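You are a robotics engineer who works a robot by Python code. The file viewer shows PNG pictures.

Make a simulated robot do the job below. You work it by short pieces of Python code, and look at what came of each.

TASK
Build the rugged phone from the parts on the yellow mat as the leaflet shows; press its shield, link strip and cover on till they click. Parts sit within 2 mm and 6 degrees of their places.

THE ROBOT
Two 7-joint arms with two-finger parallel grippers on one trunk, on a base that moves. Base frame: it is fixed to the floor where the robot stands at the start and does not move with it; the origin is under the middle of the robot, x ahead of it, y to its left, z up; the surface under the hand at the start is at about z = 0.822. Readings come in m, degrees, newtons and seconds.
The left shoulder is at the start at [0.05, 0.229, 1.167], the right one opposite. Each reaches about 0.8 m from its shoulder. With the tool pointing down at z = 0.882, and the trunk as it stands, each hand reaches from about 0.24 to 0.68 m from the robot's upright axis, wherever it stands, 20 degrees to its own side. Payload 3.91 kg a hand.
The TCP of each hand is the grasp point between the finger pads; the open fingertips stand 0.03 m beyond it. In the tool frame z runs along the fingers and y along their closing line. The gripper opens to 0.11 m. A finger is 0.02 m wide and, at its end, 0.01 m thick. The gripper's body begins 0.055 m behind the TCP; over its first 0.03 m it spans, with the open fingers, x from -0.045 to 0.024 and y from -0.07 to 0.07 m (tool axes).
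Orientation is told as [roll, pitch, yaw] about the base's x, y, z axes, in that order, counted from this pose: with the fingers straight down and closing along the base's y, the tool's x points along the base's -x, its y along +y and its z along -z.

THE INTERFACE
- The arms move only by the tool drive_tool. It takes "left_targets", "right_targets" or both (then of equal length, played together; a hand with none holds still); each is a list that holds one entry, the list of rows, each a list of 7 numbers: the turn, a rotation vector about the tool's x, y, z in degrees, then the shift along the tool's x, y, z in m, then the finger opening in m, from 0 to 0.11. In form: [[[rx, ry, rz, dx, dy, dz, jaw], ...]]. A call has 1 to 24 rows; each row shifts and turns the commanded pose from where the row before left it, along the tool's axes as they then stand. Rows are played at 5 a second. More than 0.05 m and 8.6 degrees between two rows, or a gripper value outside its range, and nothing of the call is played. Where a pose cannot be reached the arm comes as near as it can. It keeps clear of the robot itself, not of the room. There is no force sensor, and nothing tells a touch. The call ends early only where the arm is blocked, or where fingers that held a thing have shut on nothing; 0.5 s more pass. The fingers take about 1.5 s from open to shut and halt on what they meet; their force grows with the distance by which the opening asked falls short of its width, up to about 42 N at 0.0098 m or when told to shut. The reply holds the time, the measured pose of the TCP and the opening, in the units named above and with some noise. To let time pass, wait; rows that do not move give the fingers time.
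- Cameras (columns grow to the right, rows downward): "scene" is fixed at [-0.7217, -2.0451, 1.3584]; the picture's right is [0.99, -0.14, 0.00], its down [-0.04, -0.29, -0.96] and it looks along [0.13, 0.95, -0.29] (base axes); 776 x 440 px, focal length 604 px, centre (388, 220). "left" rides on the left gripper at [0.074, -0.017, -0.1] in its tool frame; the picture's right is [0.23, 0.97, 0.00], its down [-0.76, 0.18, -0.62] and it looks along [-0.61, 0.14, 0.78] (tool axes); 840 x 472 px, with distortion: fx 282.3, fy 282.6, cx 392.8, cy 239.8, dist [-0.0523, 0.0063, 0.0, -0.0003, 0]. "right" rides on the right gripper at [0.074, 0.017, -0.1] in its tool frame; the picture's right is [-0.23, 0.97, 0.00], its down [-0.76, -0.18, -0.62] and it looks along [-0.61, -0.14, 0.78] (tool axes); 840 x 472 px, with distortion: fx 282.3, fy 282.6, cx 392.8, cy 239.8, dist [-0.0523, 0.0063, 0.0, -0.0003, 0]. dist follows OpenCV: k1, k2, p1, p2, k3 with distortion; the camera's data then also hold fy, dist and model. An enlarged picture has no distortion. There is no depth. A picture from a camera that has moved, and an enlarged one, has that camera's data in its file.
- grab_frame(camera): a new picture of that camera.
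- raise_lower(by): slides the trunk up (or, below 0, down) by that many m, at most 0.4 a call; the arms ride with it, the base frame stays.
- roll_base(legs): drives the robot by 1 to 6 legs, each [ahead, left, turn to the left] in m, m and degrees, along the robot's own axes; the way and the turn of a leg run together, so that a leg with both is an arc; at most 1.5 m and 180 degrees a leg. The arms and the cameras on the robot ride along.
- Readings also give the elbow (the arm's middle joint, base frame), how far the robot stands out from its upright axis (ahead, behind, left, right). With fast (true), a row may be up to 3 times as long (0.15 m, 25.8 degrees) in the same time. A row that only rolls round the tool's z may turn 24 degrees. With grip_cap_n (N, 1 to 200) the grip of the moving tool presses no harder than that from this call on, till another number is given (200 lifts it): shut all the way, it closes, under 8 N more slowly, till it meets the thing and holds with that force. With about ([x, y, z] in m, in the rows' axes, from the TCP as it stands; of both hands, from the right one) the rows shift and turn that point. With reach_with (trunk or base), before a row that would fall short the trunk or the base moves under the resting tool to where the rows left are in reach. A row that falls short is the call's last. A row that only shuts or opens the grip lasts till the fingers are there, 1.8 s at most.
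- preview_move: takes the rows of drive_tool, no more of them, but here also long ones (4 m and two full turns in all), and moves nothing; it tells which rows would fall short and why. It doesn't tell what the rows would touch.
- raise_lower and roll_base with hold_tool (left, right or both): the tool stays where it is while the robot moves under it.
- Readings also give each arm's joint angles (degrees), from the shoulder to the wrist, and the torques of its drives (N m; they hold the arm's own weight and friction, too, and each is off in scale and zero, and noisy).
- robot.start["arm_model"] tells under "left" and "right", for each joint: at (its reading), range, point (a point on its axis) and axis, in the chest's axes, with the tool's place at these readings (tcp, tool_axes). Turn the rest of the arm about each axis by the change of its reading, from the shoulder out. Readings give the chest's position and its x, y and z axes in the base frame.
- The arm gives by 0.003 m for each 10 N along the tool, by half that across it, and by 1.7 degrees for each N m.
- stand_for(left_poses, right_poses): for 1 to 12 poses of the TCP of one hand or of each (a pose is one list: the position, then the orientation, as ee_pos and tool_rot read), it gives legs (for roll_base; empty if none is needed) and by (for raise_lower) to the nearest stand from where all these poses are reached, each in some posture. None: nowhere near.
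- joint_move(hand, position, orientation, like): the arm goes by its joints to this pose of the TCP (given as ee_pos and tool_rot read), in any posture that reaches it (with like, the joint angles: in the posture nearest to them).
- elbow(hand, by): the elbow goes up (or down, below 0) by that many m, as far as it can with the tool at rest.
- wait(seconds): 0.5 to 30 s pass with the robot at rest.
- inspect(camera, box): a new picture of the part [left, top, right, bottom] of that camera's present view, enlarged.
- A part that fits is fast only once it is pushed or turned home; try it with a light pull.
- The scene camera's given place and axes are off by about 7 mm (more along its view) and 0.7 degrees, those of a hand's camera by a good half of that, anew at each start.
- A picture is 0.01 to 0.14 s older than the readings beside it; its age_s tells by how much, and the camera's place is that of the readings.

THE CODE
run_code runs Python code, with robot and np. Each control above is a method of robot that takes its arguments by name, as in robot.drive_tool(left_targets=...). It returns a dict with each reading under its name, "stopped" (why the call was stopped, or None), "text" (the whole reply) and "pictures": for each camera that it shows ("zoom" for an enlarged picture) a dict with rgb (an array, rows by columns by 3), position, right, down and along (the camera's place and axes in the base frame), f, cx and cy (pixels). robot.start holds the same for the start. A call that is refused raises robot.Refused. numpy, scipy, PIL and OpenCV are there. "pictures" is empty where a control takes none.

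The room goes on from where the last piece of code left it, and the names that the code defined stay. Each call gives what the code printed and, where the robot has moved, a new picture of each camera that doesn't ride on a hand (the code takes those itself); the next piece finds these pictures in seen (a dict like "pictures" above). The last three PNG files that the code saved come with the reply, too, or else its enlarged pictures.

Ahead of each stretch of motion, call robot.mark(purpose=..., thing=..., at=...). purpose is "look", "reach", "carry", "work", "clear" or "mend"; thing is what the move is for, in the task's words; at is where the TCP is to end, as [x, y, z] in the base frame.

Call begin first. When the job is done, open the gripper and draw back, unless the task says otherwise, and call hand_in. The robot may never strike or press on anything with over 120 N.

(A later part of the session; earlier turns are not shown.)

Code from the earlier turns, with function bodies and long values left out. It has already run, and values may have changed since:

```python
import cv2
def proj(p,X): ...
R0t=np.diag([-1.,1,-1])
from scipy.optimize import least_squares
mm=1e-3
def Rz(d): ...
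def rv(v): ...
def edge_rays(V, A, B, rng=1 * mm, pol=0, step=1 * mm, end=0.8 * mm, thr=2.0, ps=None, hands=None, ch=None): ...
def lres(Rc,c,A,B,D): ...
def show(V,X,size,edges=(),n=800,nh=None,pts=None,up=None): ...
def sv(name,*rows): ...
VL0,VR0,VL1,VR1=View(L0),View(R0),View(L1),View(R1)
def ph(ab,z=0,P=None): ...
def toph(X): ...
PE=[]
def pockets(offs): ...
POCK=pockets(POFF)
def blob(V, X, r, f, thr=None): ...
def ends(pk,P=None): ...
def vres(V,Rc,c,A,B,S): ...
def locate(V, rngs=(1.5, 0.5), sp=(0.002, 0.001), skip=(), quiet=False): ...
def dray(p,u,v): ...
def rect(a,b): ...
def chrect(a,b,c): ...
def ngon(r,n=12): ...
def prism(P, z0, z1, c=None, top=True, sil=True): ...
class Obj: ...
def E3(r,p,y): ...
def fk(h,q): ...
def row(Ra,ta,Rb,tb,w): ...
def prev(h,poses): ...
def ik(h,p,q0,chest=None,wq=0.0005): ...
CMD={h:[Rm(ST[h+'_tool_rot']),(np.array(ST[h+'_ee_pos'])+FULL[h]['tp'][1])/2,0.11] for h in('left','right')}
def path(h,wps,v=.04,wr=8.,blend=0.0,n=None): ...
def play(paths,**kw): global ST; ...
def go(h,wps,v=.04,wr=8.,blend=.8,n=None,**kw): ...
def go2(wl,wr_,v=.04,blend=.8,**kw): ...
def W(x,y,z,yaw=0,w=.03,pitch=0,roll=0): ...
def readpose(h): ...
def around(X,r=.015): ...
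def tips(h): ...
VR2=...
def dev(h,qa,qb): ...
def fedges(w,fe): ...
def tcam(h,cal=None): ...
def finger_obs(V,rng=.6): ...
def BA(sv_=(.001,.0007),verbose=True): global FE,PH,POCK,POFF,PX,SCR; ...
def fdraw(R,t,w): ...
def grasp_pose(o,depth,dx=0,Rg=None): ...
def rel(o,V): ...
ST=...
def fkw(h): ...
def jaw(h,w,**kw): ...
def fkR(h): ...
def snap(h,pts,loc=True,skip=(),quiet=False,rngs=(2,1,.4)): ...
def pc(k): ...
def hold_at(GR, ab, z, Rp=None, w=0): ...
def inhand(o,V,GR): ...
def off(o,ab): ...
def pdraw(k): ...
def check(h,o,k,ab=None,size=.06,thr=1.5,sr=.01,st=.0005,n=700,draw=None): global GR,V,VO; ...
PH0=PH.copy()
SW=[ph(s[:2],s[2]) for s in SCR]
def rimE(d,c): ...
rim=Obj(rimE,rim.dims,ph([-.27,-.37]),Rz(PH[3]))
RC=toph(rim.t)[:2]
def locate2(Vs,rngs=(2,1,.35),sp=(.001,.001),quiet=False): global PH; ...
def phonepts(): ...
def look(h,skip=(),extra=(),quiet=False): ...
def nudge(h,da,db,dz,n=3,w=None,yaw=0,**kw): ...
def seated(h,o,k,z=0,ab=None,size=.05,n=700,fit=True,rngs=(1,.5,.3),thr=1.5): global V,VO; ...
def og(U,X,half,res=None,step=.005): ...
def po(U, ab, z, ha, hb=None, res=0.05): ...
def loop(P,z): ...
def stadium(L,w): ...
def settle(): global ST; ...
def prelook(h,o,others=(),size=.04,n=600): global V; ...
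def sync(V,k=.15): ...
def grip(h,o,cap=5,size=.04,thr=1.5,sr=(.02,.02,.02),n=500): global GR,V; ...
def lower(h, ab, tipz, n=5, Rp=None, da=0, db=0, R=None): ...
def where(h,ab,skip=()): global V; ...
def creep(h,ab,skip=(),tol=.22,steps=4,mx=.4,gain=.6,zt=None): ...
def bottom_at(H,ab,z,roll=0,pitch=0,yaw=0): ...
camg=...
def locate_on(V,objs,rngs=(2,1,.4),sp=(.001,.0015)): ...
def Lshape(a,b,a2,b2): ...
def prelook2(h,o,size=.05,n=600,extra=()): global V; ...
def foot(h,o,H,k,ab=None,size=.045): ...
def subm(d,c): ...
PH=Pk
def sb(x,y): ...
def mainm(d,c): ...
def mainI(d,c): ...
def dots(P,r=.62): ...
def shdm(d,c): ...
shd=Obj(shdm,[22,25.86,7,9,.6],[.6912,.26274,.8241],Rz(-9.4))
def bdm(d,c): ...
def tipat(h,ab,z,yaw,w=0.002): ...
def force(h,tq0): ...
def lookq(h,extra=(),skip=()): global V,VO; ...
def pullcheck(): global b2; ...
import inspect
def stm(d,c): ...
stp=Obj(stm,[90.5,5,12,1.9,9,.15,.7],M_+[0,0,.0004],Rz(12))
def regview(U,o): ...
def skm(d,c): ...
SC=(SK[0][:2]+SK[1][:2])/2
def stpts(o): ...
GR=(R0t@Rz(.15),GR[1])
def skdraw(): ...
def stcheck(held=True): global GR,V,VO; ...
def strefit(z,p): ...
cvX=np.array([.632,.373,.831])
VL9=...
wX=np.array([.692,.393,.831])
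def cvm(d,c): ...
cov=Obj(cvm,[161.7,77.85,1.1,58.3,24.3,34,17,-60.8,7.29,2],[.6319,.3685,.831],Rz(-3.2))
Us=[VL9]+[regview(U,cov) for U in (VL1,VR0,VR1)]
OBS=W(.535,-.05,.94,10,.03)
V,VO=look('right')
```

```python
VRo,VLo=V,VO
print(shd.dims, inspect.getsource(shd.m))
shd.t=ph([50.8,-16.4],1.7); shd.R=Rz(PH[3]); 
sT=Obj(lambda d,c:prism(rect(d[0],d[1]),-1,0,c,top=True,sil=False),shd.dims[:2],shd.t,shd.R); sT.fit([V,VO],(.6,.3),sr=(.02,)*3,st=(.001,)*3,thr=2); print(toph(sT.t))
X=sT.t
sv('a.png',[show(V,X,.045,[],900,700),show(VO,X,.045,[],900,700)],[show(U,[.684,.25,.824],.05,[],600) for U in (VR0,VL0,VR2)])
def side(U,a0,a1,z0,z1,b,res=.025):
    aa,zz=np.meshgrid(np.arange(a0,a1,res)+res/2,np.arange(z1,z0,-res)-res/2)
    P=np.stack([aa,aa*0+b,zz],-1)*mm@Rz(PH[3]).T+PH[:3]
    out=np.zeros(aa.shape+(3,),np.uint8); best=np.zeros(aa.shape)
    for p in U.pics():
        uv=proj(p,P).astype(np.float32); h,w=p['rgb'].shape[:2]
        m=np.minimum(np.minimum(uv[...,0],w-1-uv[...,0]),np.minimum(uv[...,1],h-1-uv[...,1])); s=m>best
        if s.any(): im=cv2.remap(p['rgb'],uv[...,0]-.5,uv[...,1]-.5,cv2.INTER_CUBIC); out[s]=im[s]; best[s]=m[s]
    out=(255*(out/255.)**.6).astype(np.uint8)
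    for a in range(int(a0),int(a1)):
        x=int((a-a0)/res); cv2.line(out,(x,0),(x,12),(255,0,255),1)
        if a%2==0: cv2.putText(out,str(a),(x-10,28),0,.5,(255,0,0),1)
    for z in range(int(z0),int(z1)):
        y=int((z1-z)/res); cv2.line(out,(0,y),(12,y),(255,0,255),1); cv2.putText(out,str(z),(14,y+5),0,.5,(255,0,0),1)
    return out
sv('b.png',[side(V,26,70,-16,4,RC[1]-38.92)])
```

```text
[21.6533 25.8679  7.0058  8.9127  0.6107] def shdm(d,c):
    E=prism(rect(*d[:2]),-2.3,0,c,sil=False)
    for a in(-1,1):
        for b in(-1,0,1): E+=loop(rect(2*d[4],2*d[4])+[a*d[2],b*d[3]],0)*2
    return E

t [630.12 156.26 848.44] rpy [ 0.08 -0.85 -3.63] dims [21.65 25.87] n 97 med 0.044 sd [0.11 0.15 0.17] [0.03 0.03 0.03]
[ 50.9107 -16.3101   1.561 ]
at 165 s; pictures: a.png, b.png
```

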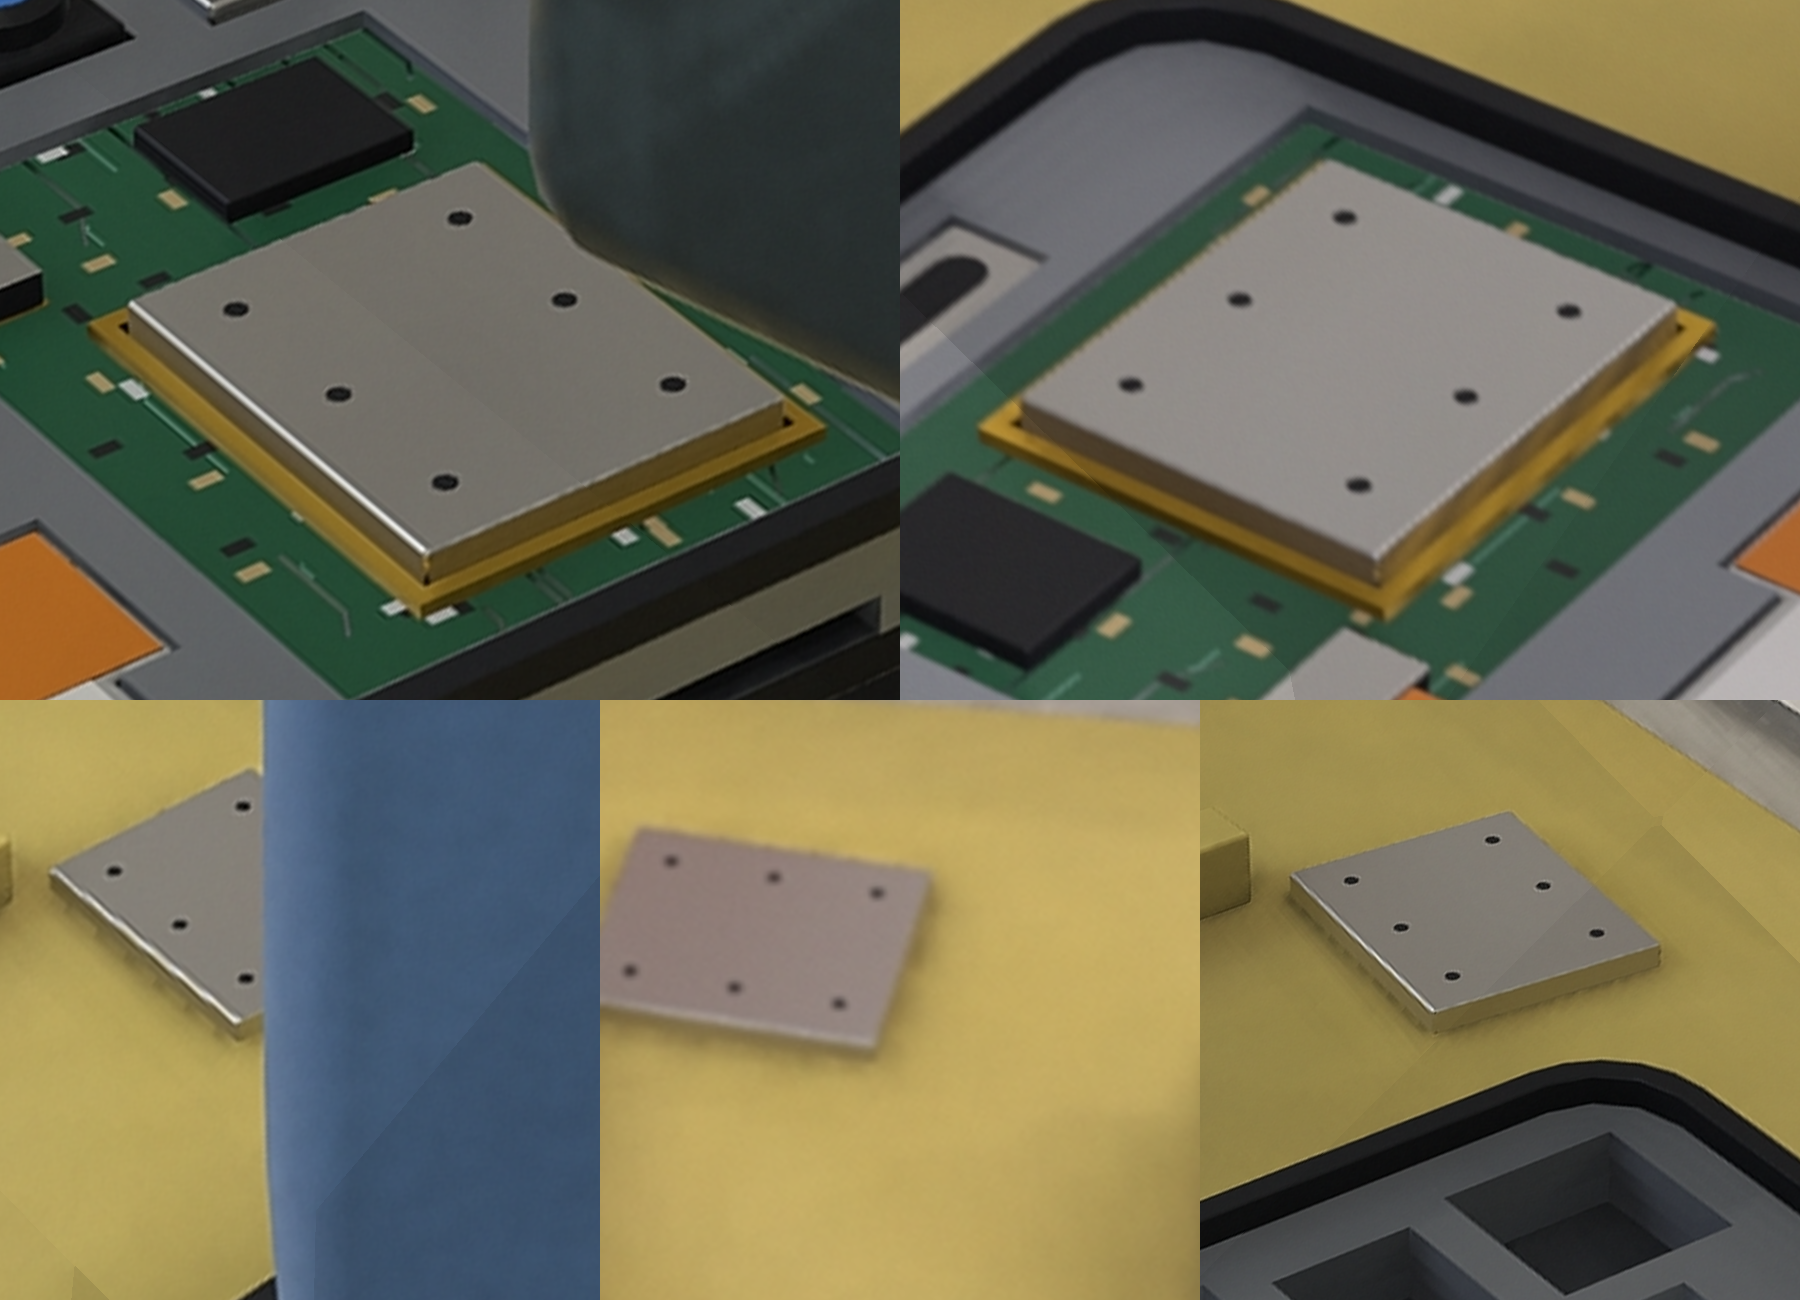

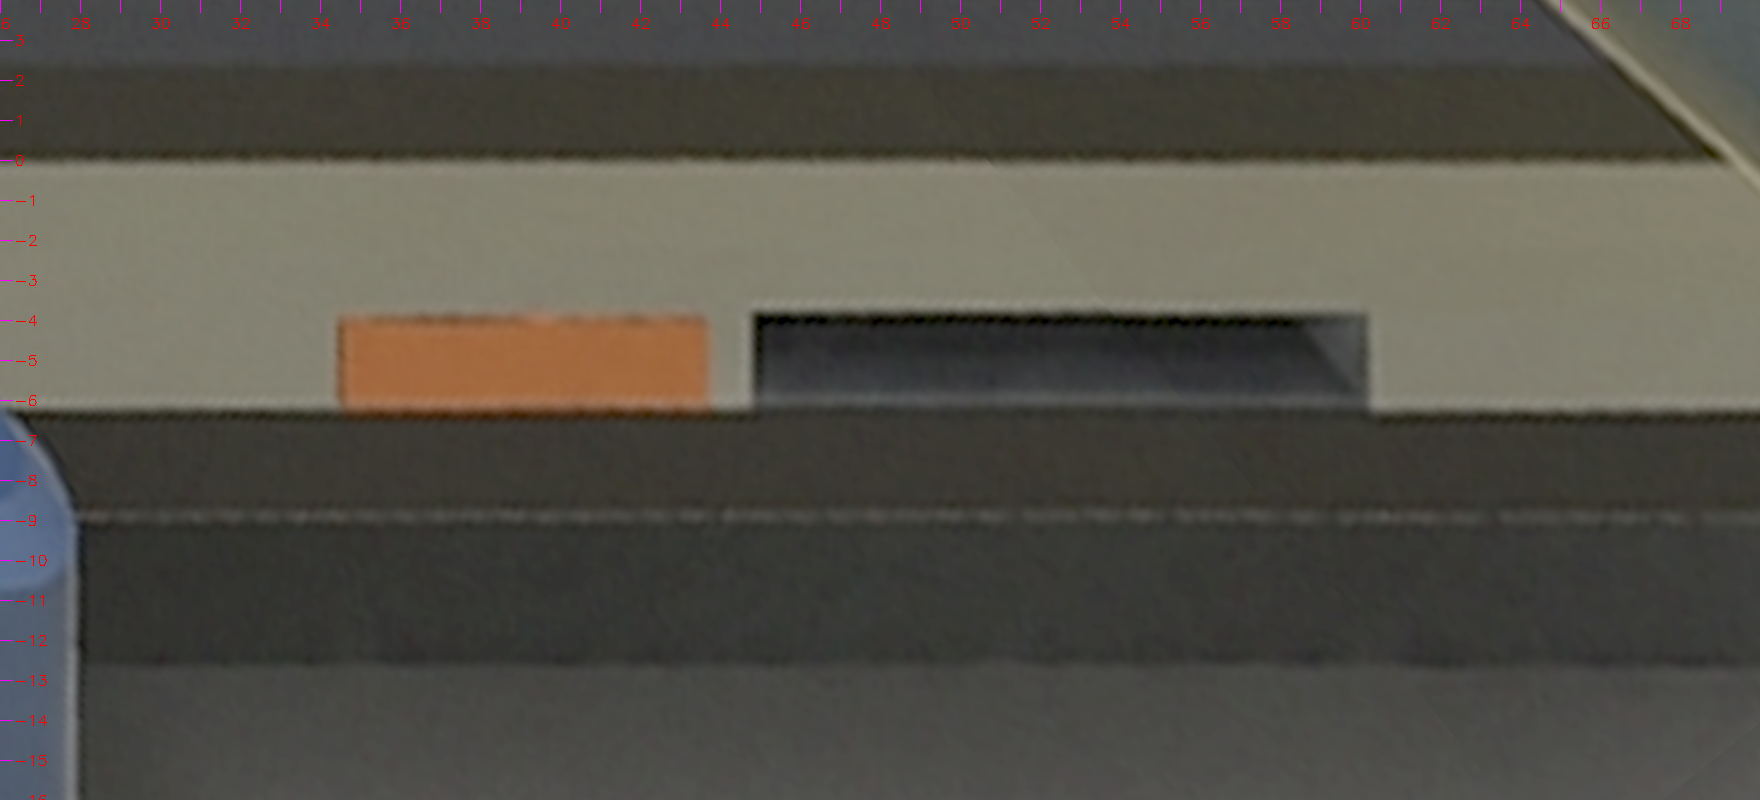

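```python
SLOT=np.array([52.52,RC[1]-38.92,-5.03])
Rg,tg_=grasp_pose(cov,1.9,Rg=Rz(cov.rpy()[2])@R0t)
robot.mark(purpose='reach',thing='cover',at=list(map(float,tg_)))
go('left',[(Rg,tg_+[0,0,.04],.09),(Rg,tg_+[0,0,.012],.09,.02)],v=.035,blend=.6)
def cvpts(): return sum([around(cov.t+cov.R@[a,b,0],.01) for a in np.linspace(-.08,.08,9) for b in np.linspace(-.039,.039,5)],[])
def cvlook():
    global V
    V=snap('left',tips('left')+cvpts(),loc=False); locate_on(V,[cov],(1.5,.8,.4)); rel(cov,V); sync(V)
    R,t=V.tool(); sv('a.png',[show(V,cov.t,.2,fdraw(R,t,V.w)+cov.draw(V),1000)])
cvlook()
```

```text
left t 167.2 cmd [632.  368.4 870.9] [ 0.   0.  -3.4] read-cmd [-0.5 -2.  -0.5] [0.0, 0.0, -3.3] w 0.0897 q [83.0, 41.2, -99.6, 93.6, 83.6, -76.4, 50.2] tq [13.05, 0.68, 6.08, 0.6, 0.07, -0.04, 0.08] trunk 0.116
on objs n 164 med 0.013 d [ 3.17 -0.59 -0.37  0.66 -0.46  0.65]
part in hand: fwd -0.01 left 0.55 top above tips -9.69 rpy [-0.18 -0.06 -0.26]
seen-aim [-0.01 -0.74 -0.41] [0.28 0.01 0.26] seen-fk [ 0.86 -0.54  0.31]
at 167 s; pictures: scene, a.png
```

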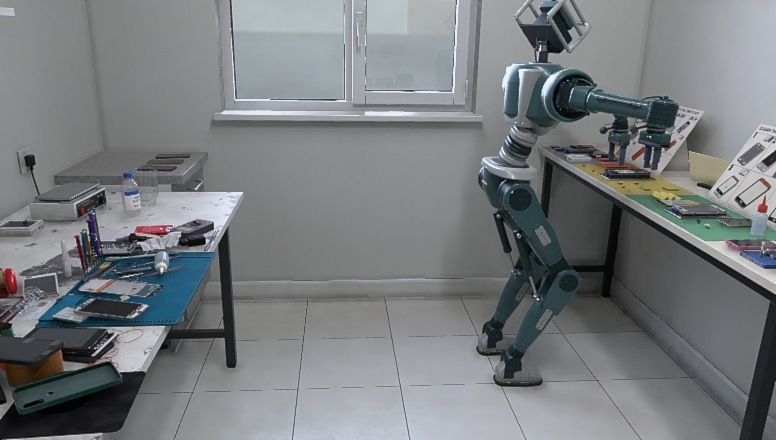

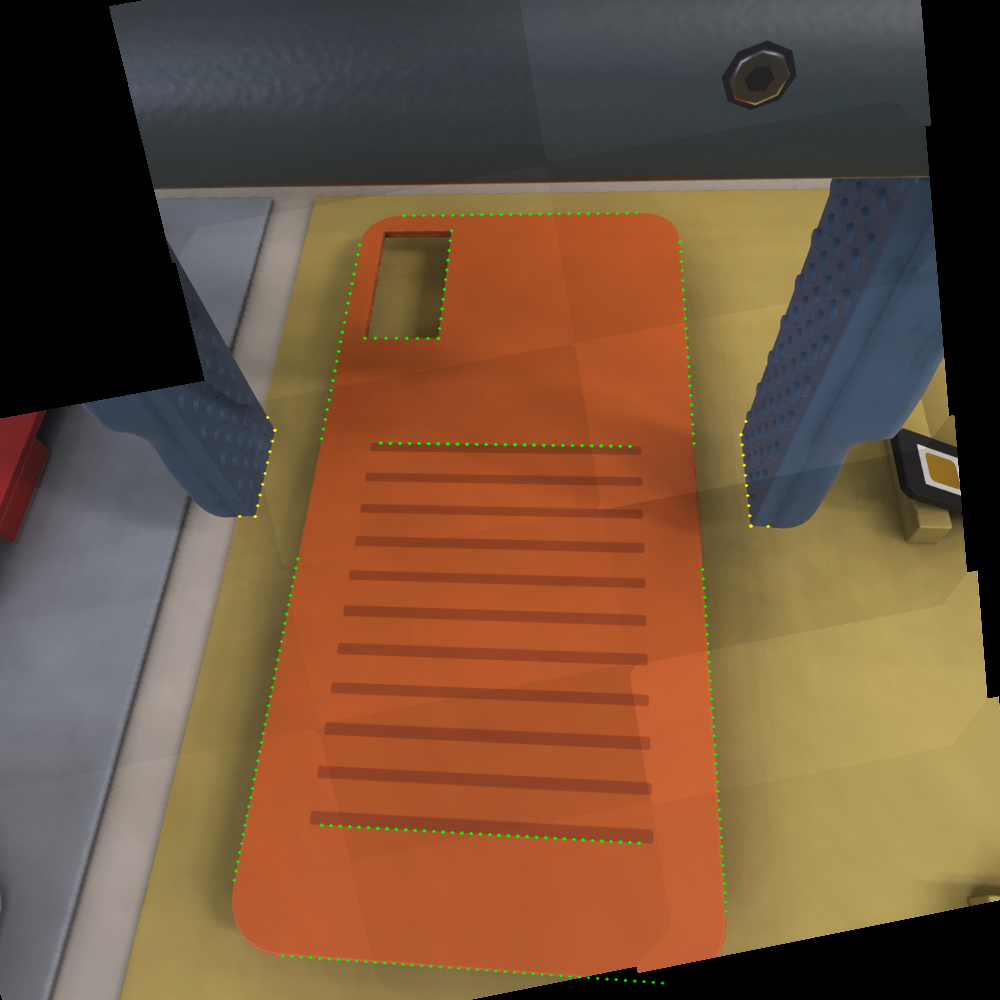

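```python
R,t,w=CMD['left']
go('left',[(Rg,t+[0,.0004,-.0119],.086)],n=4,blend=0)
cvlook()
```

```text
left t 168.4 cmd [632.  368.7 859. ] [ 0.   0.  -3.4] read-cmd [-1.5 -1.1 -0.6] [0.0, 0.0, -3.3] w 0.0849 q [81.7, 40.9, -99.9, 93.1, 82.6, -75.2, 50.2] tq [12.66, 0.95, 5.72, 1.04, -0.06, 0.07, 0.06] trunk 0.116
on objs n 150 med 0.014 d [3.26 0.37 1.2  0.45 0.14 0.45]
part in hand: fwd 1.16 left 0.44 top above tips 2.14 rpy [-0.19 -0.05 -0.25]
seen-aim [-1.18 -0.81 -0.28] [0.29 0.   0.25] seen-fk [0.68 0.34 0.14]
at 168 s; pictures: scene, a.png
```

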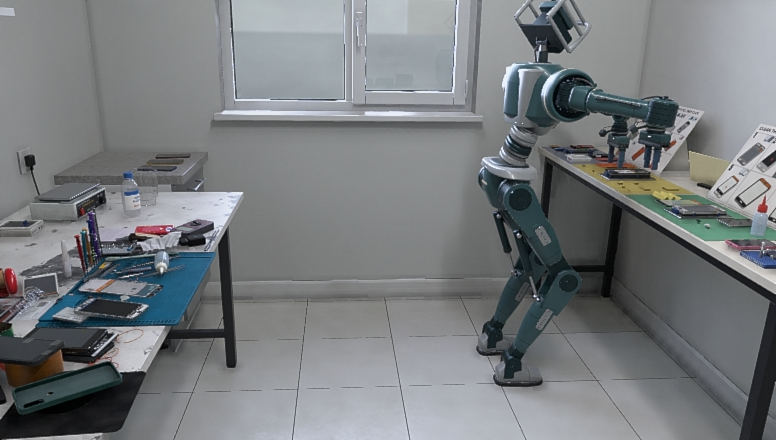

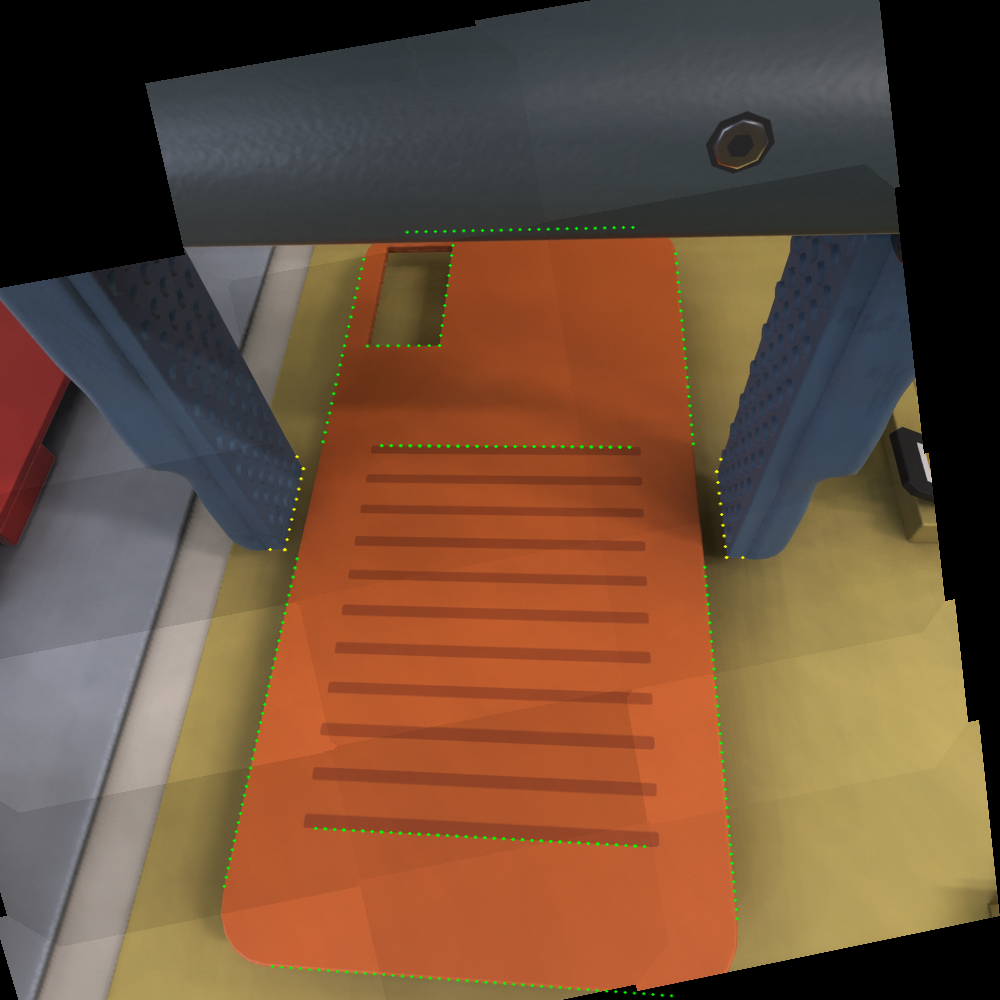

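```python
grip('left',cov,cap=7,size=.2,n=700,sr=(.005,.005,.02))
assert .076<ST['left_width']<.08
R1,t1,_=hold_at(GR,RC,9); R,t,_=CMD['left']
robot.mark(purpose='carry',thing='cover',at=list(map(float,hold_at(GR,RC,4.5)[1])))
go('left',[(R,t+[0,0,.01],0,.012),(R,np.r_[t[:2]+[-.006,-.01],t1[2]+.02],0,.025),(R1,t1+[0,0,.02],0,.032),(R1,t1,0,.012)],blend=.6)
def rimdraw(z=2.38): return [(ph(a[:2]+RC,a[2]),ph(b[:2]+RC,b[2]),(255,80,255)) for a,b,_ in loop(rect(161.7,77.85),z)]
def cvcheck(held=True,skip=('rim','mot','motor')):
    global V,VO,GR
    V,VO=look('left',list(POCK)+['rim'] if not isinstance(POCK,np.ndarray) else list({e[0] for e in PE})+['rim'])
    if held: inhand(cov,V,GR)
    cov.fit([V,VO],(1,.6,.3),sr=(.01,)*3,st=(.0007,)*3,thr=2); sync(V)
    if held: GR=rel(cov,V)
    off(cov,RC)
    R,t=V.tool(); print('real tips over deck %.2f'%toph(t+R[:,2]*.0303)[2])
    sv('a.png',[show(V,cov.t,.21,fdraw(R,t,V.w)+cov.draw(V),700),show(VO,cov.t,.19,cov.draw(VO),1100,700)],[show(U,ph(RC+p,2),.03,rimdraw(),450) for U,p in((V,[-75,36]),(VO,[-77,-36]),(VO,[0,-39]),(VO,[60,-39]))])
cvcheck()
```

```text
left t 169.4 cmd [631.8 368.6 858.9] [ 0.   0.  -3.3] read-cmd [-1.2 -1.9 -0.1] [0.0, 0.0, -3.3] w 0.0774 q [81.7, 40.8, -99.9, 92.9, 82.6, -75.2, 50.1] tq [12.73, -0.06, 5.78, 0.55, -0.04, 0.04, 0.04] trunk 0.116
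t [631.36 368.03 830.81] rpy [ 0.16 -0.   -3.3 ] dims [161.71  77.9    0.84  58.39  24.94  33.99  16.97 -61.9    7.5    0.  ] n 66 med 0.009 sd [0.12 0.13 0.04] [0.05 0.04 0.07]
part in hand: fwd 0.57 left 0.03 top above tips 2.13 rpy [-0.12 -0.02 -0.17]
left t 172.5 cmd [579.4 175.2 883.7] [ 0.1  0.  -3.3] read-cmd [ 0.2 -0.8 -1. ] [0.0, 0.0, -3.3] w 0.0774 q [82.9, 14.7, -98.5, 92.0, 82.6, -80.1, 75.0] tq [12.88, -0.18, 5.87, 0.93, -0.07, 0.08, 0.03] trunk 0.116
frame shift [-0.02 -0.05  0.    0.05] med 0.007 ('left', 0, 1, [0.1, 0.7, -0.8, 0.2, 0.7, 0.3]) ('right', 0, 2, [0.3, 0.1, 1.5, -0.2, 0.2, 0.8])
t [580.83 175.9  854.45] rpy [ 0.21  0.3  -3.29] dims [161.71  77.9    0.84  58.39  24.94  33.99  16.97 -61.9    7.5    0.  ] n 246 med 0.037 sd [0.04 0.03 0.02] [0.01 0.02 0.02]
seen-aim [ 0.93  0.63 -1.66] [-0.02  0.03  0.18] seen-fk [0.25 0.67 0.07]
part in hand: fwd 0.50 left 0.04 top above tips 2.36 rpy [ 0.11  0.25 -0.17]
part vs place: da 0.80 db 0.68  z 7.56 rpy [0.21 0.3  0.18]
real tips over deck 4.90
at 172 s; pictures: scene, b.png, a.png
```

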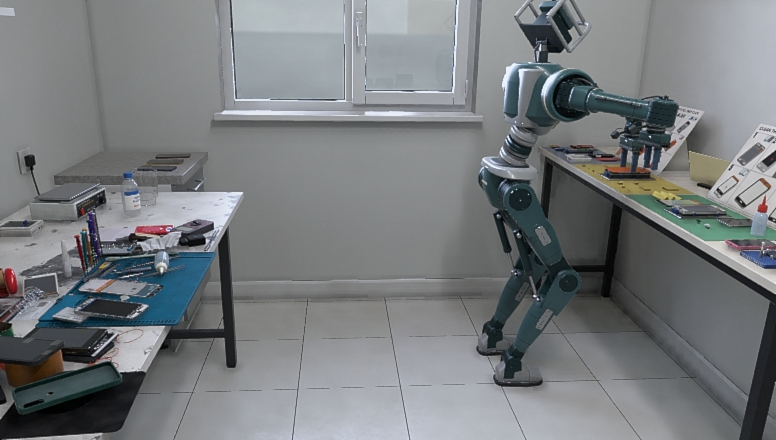

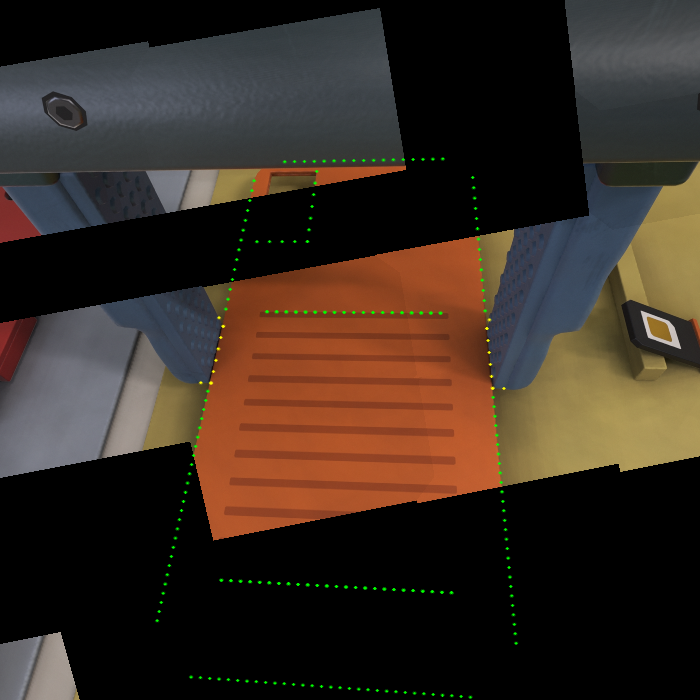

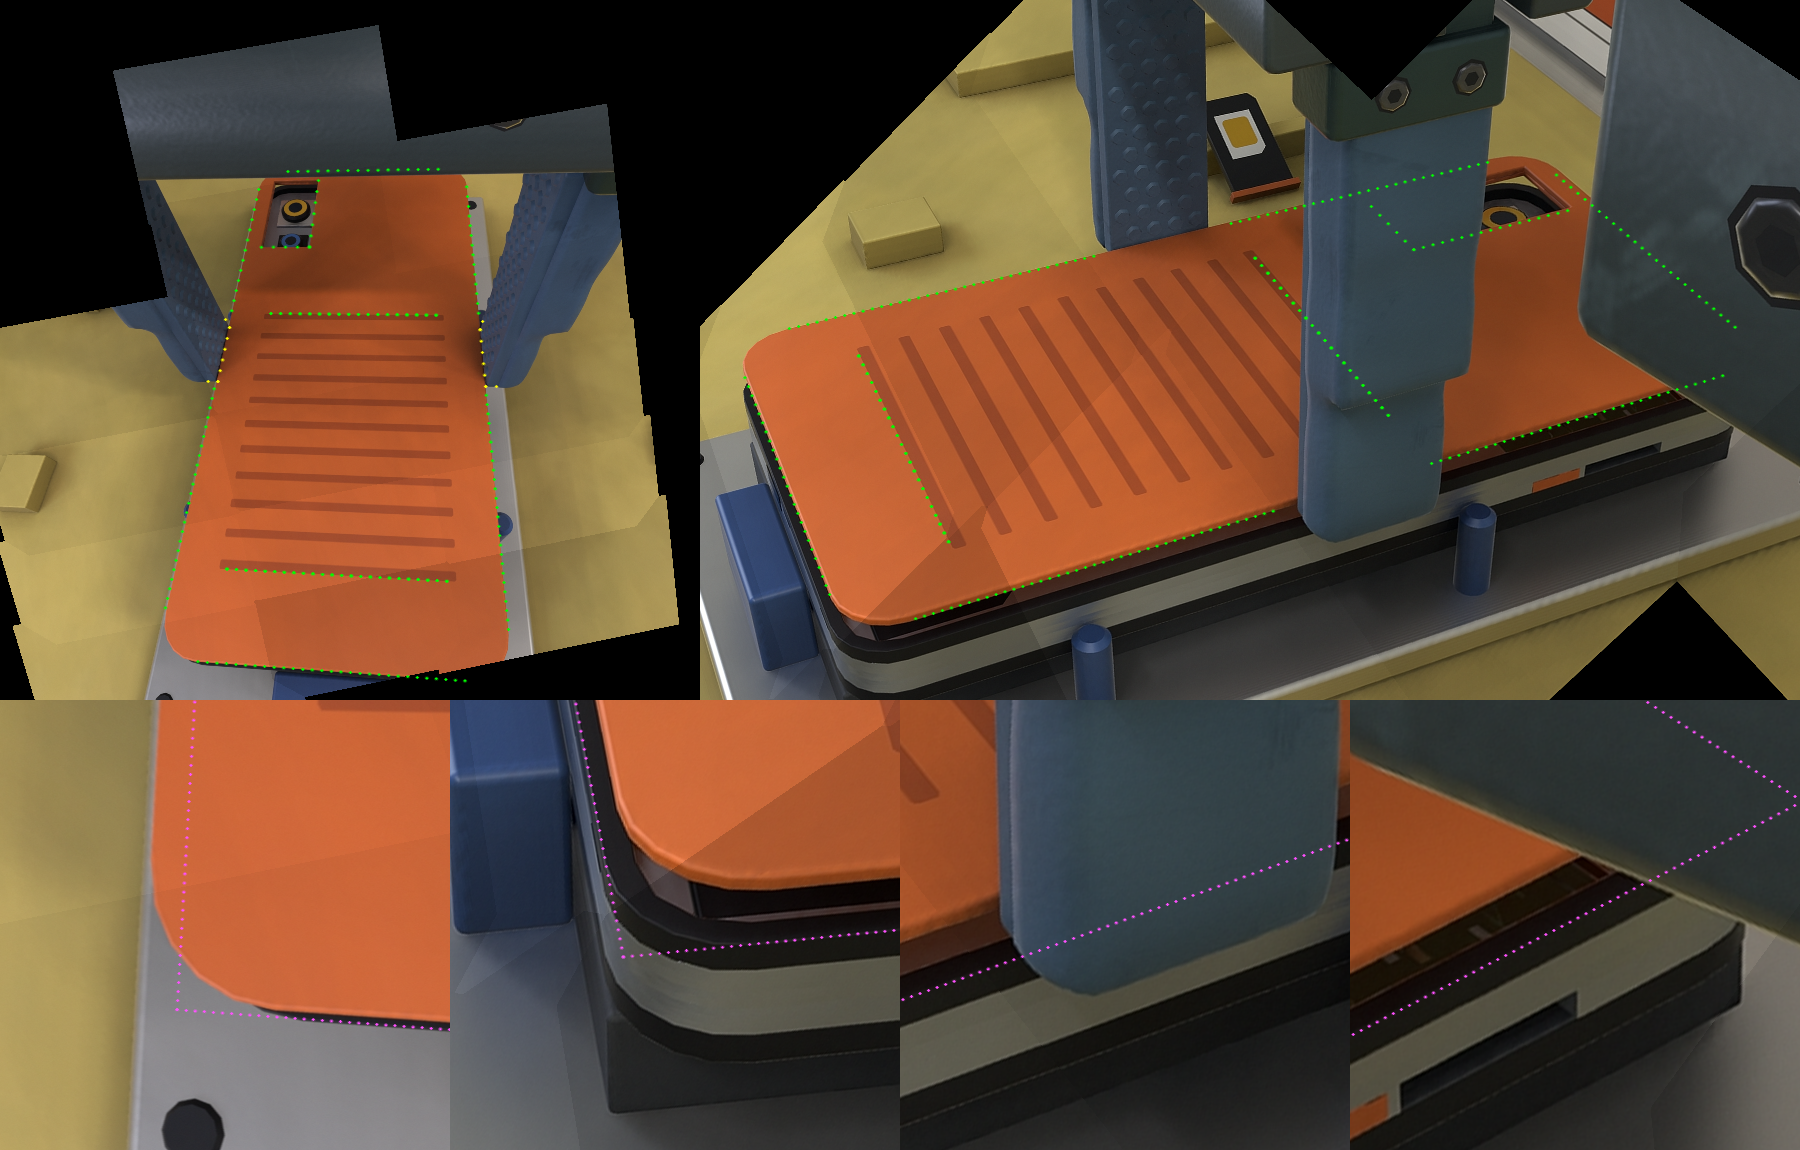

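```python
def frmm(d,c):
    z0,z1,s0,s1,zs,o0,o1,e0,e1=d; A_=np.array; b=SLOT[1]; a=RC[0]-80.85; E=[]
    vr=(b-c[1])/max(c[2],1)>.25; vn=(a-c[0])/max(c[2],1)>.12
    for x0,x1 in((-68,-48),(-38,-12),(-12,16),(28,44),(44,66)): E.append((A_([x0,b,z0]),A_([x1,b,z0]),vr))
    for x0,x1 in((-68,-48),(-36,-12),(-12,16),(61,69)): E.append((A_([x0,b,z1]),A_([x1,b,z1]),vr))
    for x in(s0,s1,o0): E+=[(A_([x,b,zs+.6]),A_([x,b,z1-.6]),vr)]*3
    E.append((A_([s0,b,zs]),A_([s1,b,zs]),vr))
    for y0,y1 in((-29,-14),(16,29)): E+=[(A_([a,y0,e0]),A_([a,y1,e0]),vn),(A_([a,y0,e1]),A_([a,y1,e1]),vn)]
    return E
frm=Obj(frmm,[0,-6.25,44.85,60.2,-3.85,34.45,43.7,0,-6.25],PH[:3],Rz(PH[3]))
frm.fit([VRo],(.4,.25),sr=(1e-6,)*3,st=(1e-7,)*3,sd=.3,thr=2)
def joint(Vs,objs,rngs=(1,.6,.3),sp=(.0007,.0007),so=(.01,.001),thr=2,quiet=False,fixed=()):
    # views, frame and free objects together; 'fixed' objects ride with the frame
    global PH
    P0=PH.copy(); O0=[(o.R.copy(),o.t.copy()) for o in objs]; D0=[U.d.copy() for U in Vs]; nv=len(Vs); x=np.zeros(3+6*nv+6*len(objs))
    for g in rngs:
        ob=[]; frm.t=PH[:3].copy(); frm.R=Rz(PH[3])
        for q in fixed: q.t=ph(q.abz[:2],q.abz[2]); q.R=Rz(PH[3])@q.Rp
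        for U in Vs:
            ps=U.pics(); c=U.cam()[1]; L=[]
            for q in (frm,)+tuple(fixed):
                for a,b,k in zip(*q.edges(c)):
                    if k: L+=[(-1,toph(a)*mm,toph(b)*mm,d) for d in edge_rays(U,a,b,min(g,.8)*mm,ps=ps,thr=thr,end=.8*mm)]
            U.pe=list(L)
            for i,o in enumerate(objs):
                for a,b,k in zip(*o.edges(c)):
                    if k: L+=[(i,o.R.T@(a-o.t),o.R.T@(b-o.t),d) for d in edge_rays(U,a,b,g*mm,ps=ps,thr=thr,end=.5*mm)]
            U.sc=[(j,d) for j in range(4) for d in [blob(U,SW[j],2.6*mm,lambda im:-im.mean(-1))] if d is not None]
            ob.append([np.array(y) for y in zip(*L)])
        def poses(x):
            P=P0+[x[0],x[1],0,x[2]*1000]
            return P,[(rv(y[:3])@R,t+y[3:]) for y,(R,t) in zip(x[3+6*nv:].reshape(-1,6),O0)]+[(Rz(P[3]),P[:3])]
        def f(x):
            P,Ts=poses(x); Rs=np.array([T[0] for T in Ts]); ts=np.array([T[1] for T in Ts]); r=[]; pr=list(x[:3]/[.0002,.0002,.0001])
            for U,d,d0,o in zip(Vs,x[3:3+6*nv].reshape(-1,6),D0,ob):
                Rc,c=U.cam(None,d0+d)
                if o: r+=list(lres(Rc,c,np.einsum('nij,nj->ni',Rs[o[0]],o[1])+ts[o[0]],np.einsum('nij,nj->ni',Rs[o[0]],o[2])+ts[o[0]],o[3])/(.1*mm))
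                for j,e in U.sc: y=Rc@(SW[j]-c); r+=list((y-e*(y@e))/(.05*mm))
                k=getattr(U,'tight',1); pr+=list(d[:3]/sp[0]*k)+list(d[3:]/sp[1]*k)
            for y in x[3+6*nv:].reshape(-1,6): pr+=list(y[:3]/so[0])+list(y[3:]/so[1])
            r=np.array(r); k=(g*3)**2; return np.r_[np.sign(r)*np.sqrt(k*np.log1p(r*r/k)),pr]
        s=least_squares(f,x,x_scale=.001); x=s.x; PH,Ts=poses(x)
        for o,T in zip(objs,Ts): o.R,o.t=T
        for U,d,d0 in zip(Vs,x[3:3+6*nv].reshape(-1,6),D0): U.d=d0+d
    frm.t=PH[:3].copy(); frm.R=Rz(PH[3])
    for q in fixed: q.t=ph(q.abz[:2],q.abz[2]); q.R=Rz(PH[3])@q.Rp
    if not quiet: print('frame shift',np.round((PH-PH0)*[1000,1000,0,1],2),'med',round(np.median(abs(s.fun))*.1,3),*[(U.h,len(U.pe),len(o[0]) if o else 0,len(U.sc),np.round((U.d-d0)*1000,1).tolist()) for U,d0,o in zip(Vs,D0,ob)])
def asobs(U): U.R,U.t=VRo.tool(); U.d=np.zeros(6); U.tight=2; return U
asobs(VO); joint([V,VO],[cov]); off(cov,RC); GR=rel(cov,V); print((V.tool()[1]-CMD['left'][1])*1000)
sv('a.png',[show(VO,cov.t,.19,cov.draw(VO)+frm.draw(VO,(255,0,255)),1700,1000)])
```

```text
t [580.29 175.62 846.88] rpy [-0.   -0.   -3.47] dims [-0.07 -6.24 44.79 60.23 -3.81 34.4  43.7  -0.89 -7.2 ] n 225 med 0.014 sd [0. 0. 0.] [0. 0. 0.]
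frame shift [-0.08  0.06  0.    0.11] med 0.017 ('left', 0, 149, 1, [0.6, 0.2, -0.6, -0.1, -1.1, 1.3]) ('right', 197, 286, 2, [-0.4, -0.1, -0.1, 0.3, -0.0, -0.5])
part vs place: da 0.85 db -0.52  z 8.70 rpy [0.2  0.05 0.1 ]
part in hand: fwd 0.54 left -0.01 top above tips 2.15 rpy [ 0.07 -0.01 -0.15]
[ 0.6711 -0.5215 -0.1619]
at 172 s; pictures: a.png
```

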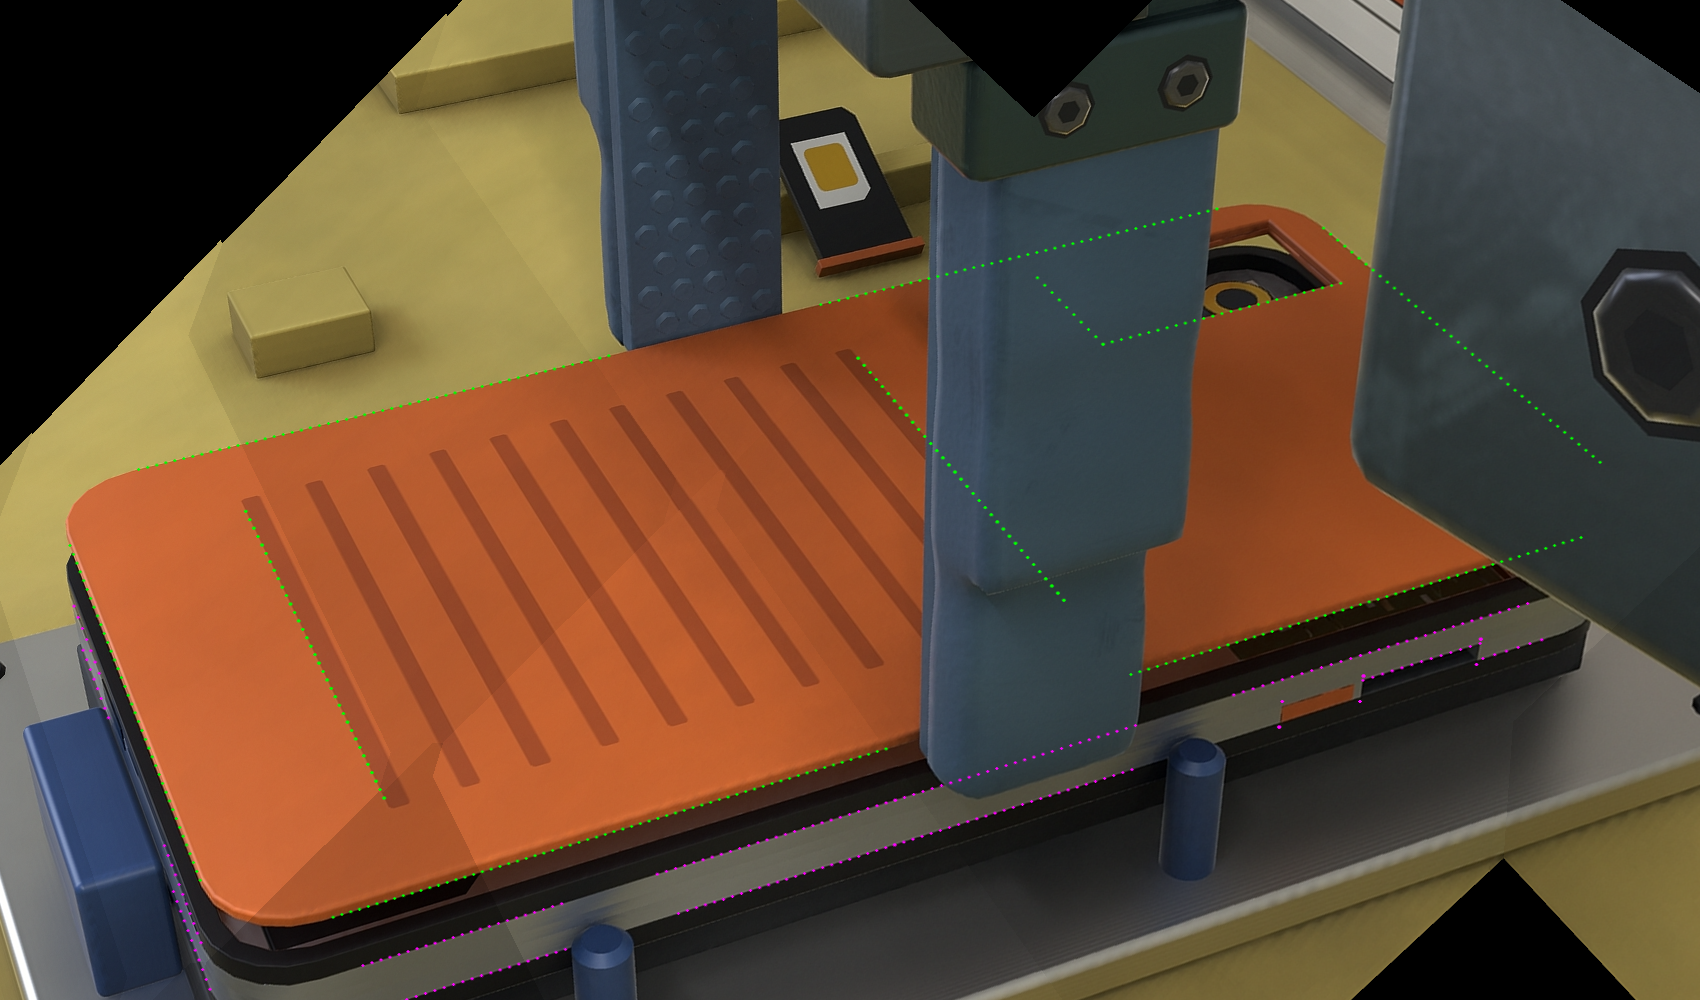

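```python
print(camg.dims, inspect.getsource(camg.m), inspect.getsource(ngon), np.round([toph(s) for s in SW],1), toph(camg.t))
PHj=PH.copy(); PH=np.r_[frm.t*0+[.58029,.17562,.84688],-3.47]; PH[3]=PH0[3]+.05
def circ(r,n=16): a=np.arange(n)*2*np.pi/n; return np.c_[np.cos(a),np.sin(a)]*r/np.cos(np.pi/n)
lens=Obj(lambda d,c:loop(circ(d[0]),0)+loop(circ(d[1]),0),[4.4,2.6],ph(toph(camg.t)[:2],3.45),Rz(PH[3]))
lens.fit([VRo,VLo],(.7,.4,.3),sr=(.003,.003,1e-6),st=(.001,)*3,sd=.5,thr=2); lens.abz=toph(lens.t); lens.Rp=np.eye(3); print(lens.abz)
PH=PHj
sv('a.png',[lens.show(U,.025) for U in (VRo,VLo,V)]+[show(V,s,.015,[],450) for s in SW if toph(s)[0]>0 and toph(s)[1]<0])
joint([V,VO],[cov],fixed=[lens]); off(cov,RC); GR=rel(cov,V); print((V.tool()[1]-CMD['left'][1])*1000)
sv('b.png',[lens.show(V,.025)])
```

```text
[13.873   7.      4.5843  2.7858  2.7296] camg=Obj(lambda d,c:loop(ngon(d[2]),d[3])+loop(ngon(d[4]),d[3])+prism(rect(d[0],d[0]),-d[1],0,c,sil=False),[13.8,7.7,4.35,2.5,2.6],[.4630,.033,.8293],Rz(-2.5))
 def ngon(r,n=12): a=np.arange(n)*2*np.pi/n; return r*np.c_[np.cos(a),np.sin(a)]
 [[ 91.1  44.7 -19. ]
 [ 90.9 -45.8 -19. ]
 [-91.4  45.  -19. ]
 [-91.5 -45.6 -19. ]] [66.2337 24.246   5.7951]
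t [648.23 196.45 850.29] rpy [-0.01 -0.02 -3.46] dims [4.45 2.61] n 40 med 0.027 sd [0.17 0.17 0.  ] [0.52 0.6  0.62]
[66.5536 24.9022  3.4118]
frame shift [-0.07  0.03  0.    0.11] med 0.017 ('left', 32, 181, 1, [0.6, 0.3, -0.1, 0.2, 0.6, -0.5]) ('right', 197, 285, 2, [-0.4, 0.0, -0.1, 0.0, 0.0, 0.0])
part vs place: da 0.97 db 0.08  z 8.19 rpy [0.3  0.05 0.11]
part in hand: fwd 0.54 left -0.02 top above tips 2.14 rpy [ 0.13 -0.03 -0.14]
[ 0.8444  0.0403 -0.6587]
at 172 s; pictures: a.png, b.png
```

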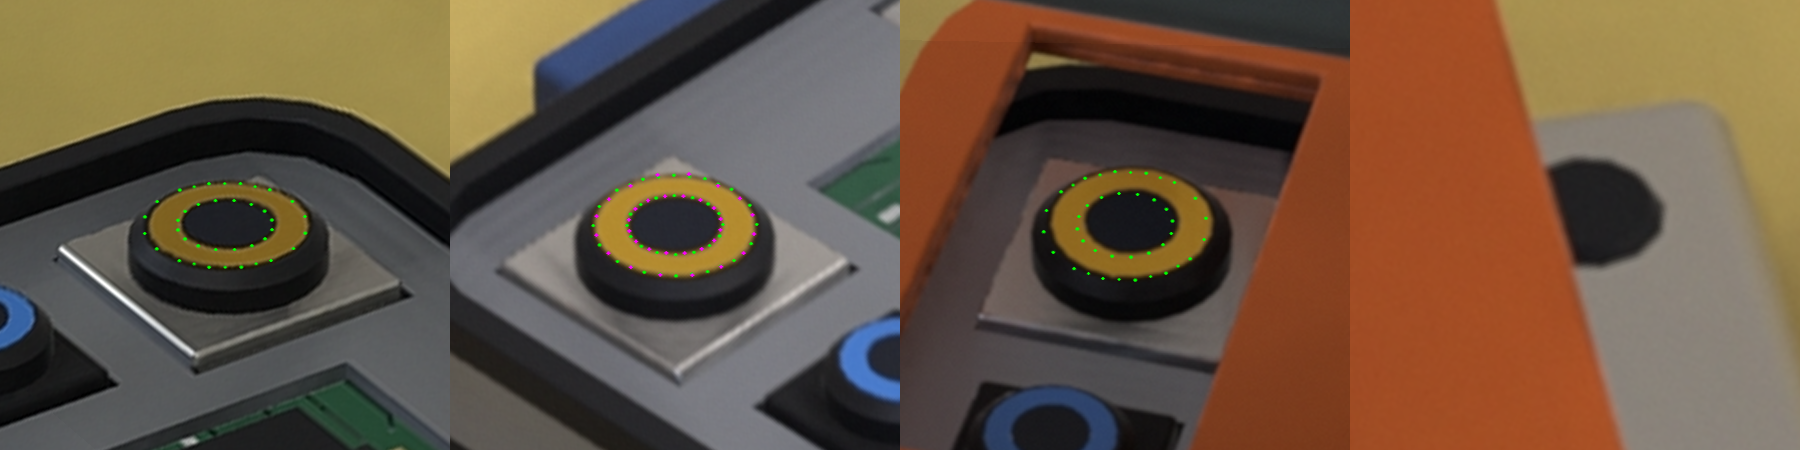

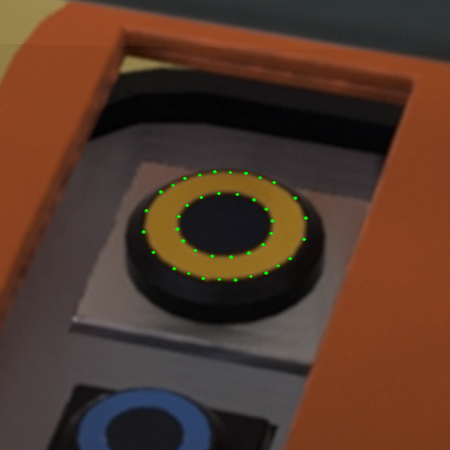

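```python
nudge('left',-.85,0,-3.6,n=3)
def cvcheck(held=True):
    global V,VO,GR
    V=snap('left',tips('left')+phonepts(),loc=False); VO=asobs(snap('right',tips('left')+phonepts(),loc=False))
    if held: inhand(cov,V,GR)
    else: locate_on(V,[cov],(2,1))
    joint([V,VO],[cov],rngs=(2,1),quiet=True); joint([V,VO],[cov],fixed=[lens]); sync(V); off(cov,RC)
    if held: GR=rel(cov,V)
    R,t=V.tool(); print('real tips',np.round(toph(t+R[:,2]*.0303),2),'corner tops',[round(toph(cov.t+cov.R@[a,b,0])[2],2) for a in(.08,-.08) for b in(.039,-.039)])
    sv('a.png',[show(V,cov.t,.21,fdraw(R,t,V.w)+cov.draw(V)+lens.draw(V),700),show(VO,cov.t,.19,cov.draw(VO),1100,700)],[show(U,ph(RC+p,2),.03,rimdraw(),450) for U,p in((V,[-75,36]),(VO,[-77,-36]),(VO,[0,-39]),(VO,[60,-39]))])
cvcheck()
```

```text
left t 173.4 cmd [578.7 175.4 880. ] [ 0.1  0.  -3.3] read-cmd [ 1.2  0.5 -1.2] [0.0, 0.0, -3.3] w 0.0774 q [82.6, 14.7, -98.7, 92.2, 82.3, -79.9, 75.2] tq [13.04, -0.63, 5.9, 0.89, 0.0, -0.01, 0.02] trunk 0.116
frame shift [-0.13 -0.02  0.    0.07] med 0.017 ('left', 32, 181, 1, [0.3, 0.3, 1.3, 0.1, 0.3, -0.4]) ('right', 185, 274, 2, [-0.3, 0.1, -0.3, -0.0, 0.0, -0.1])
seen-aim [ 0.25  0.26 -0.45] [0.1  0.01 0.04] seen-fk [0.72 0.52 0.49]
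part vs place: da -0.42 db 0.35  z 4.83 rpy [0.32 0.02 0.07]
part in hand: fwd 0.54 left -0.01 top above tips 2.16 rpy [ 0.1  -0.02 -0.15]
real tips [-1.24  0.01  2.37] corner tops [np.float64(5.01), np.float64(4.58), np.float64(5.07), np.float64(4.64)]
at 173 s; pictures: scene, a.png
```

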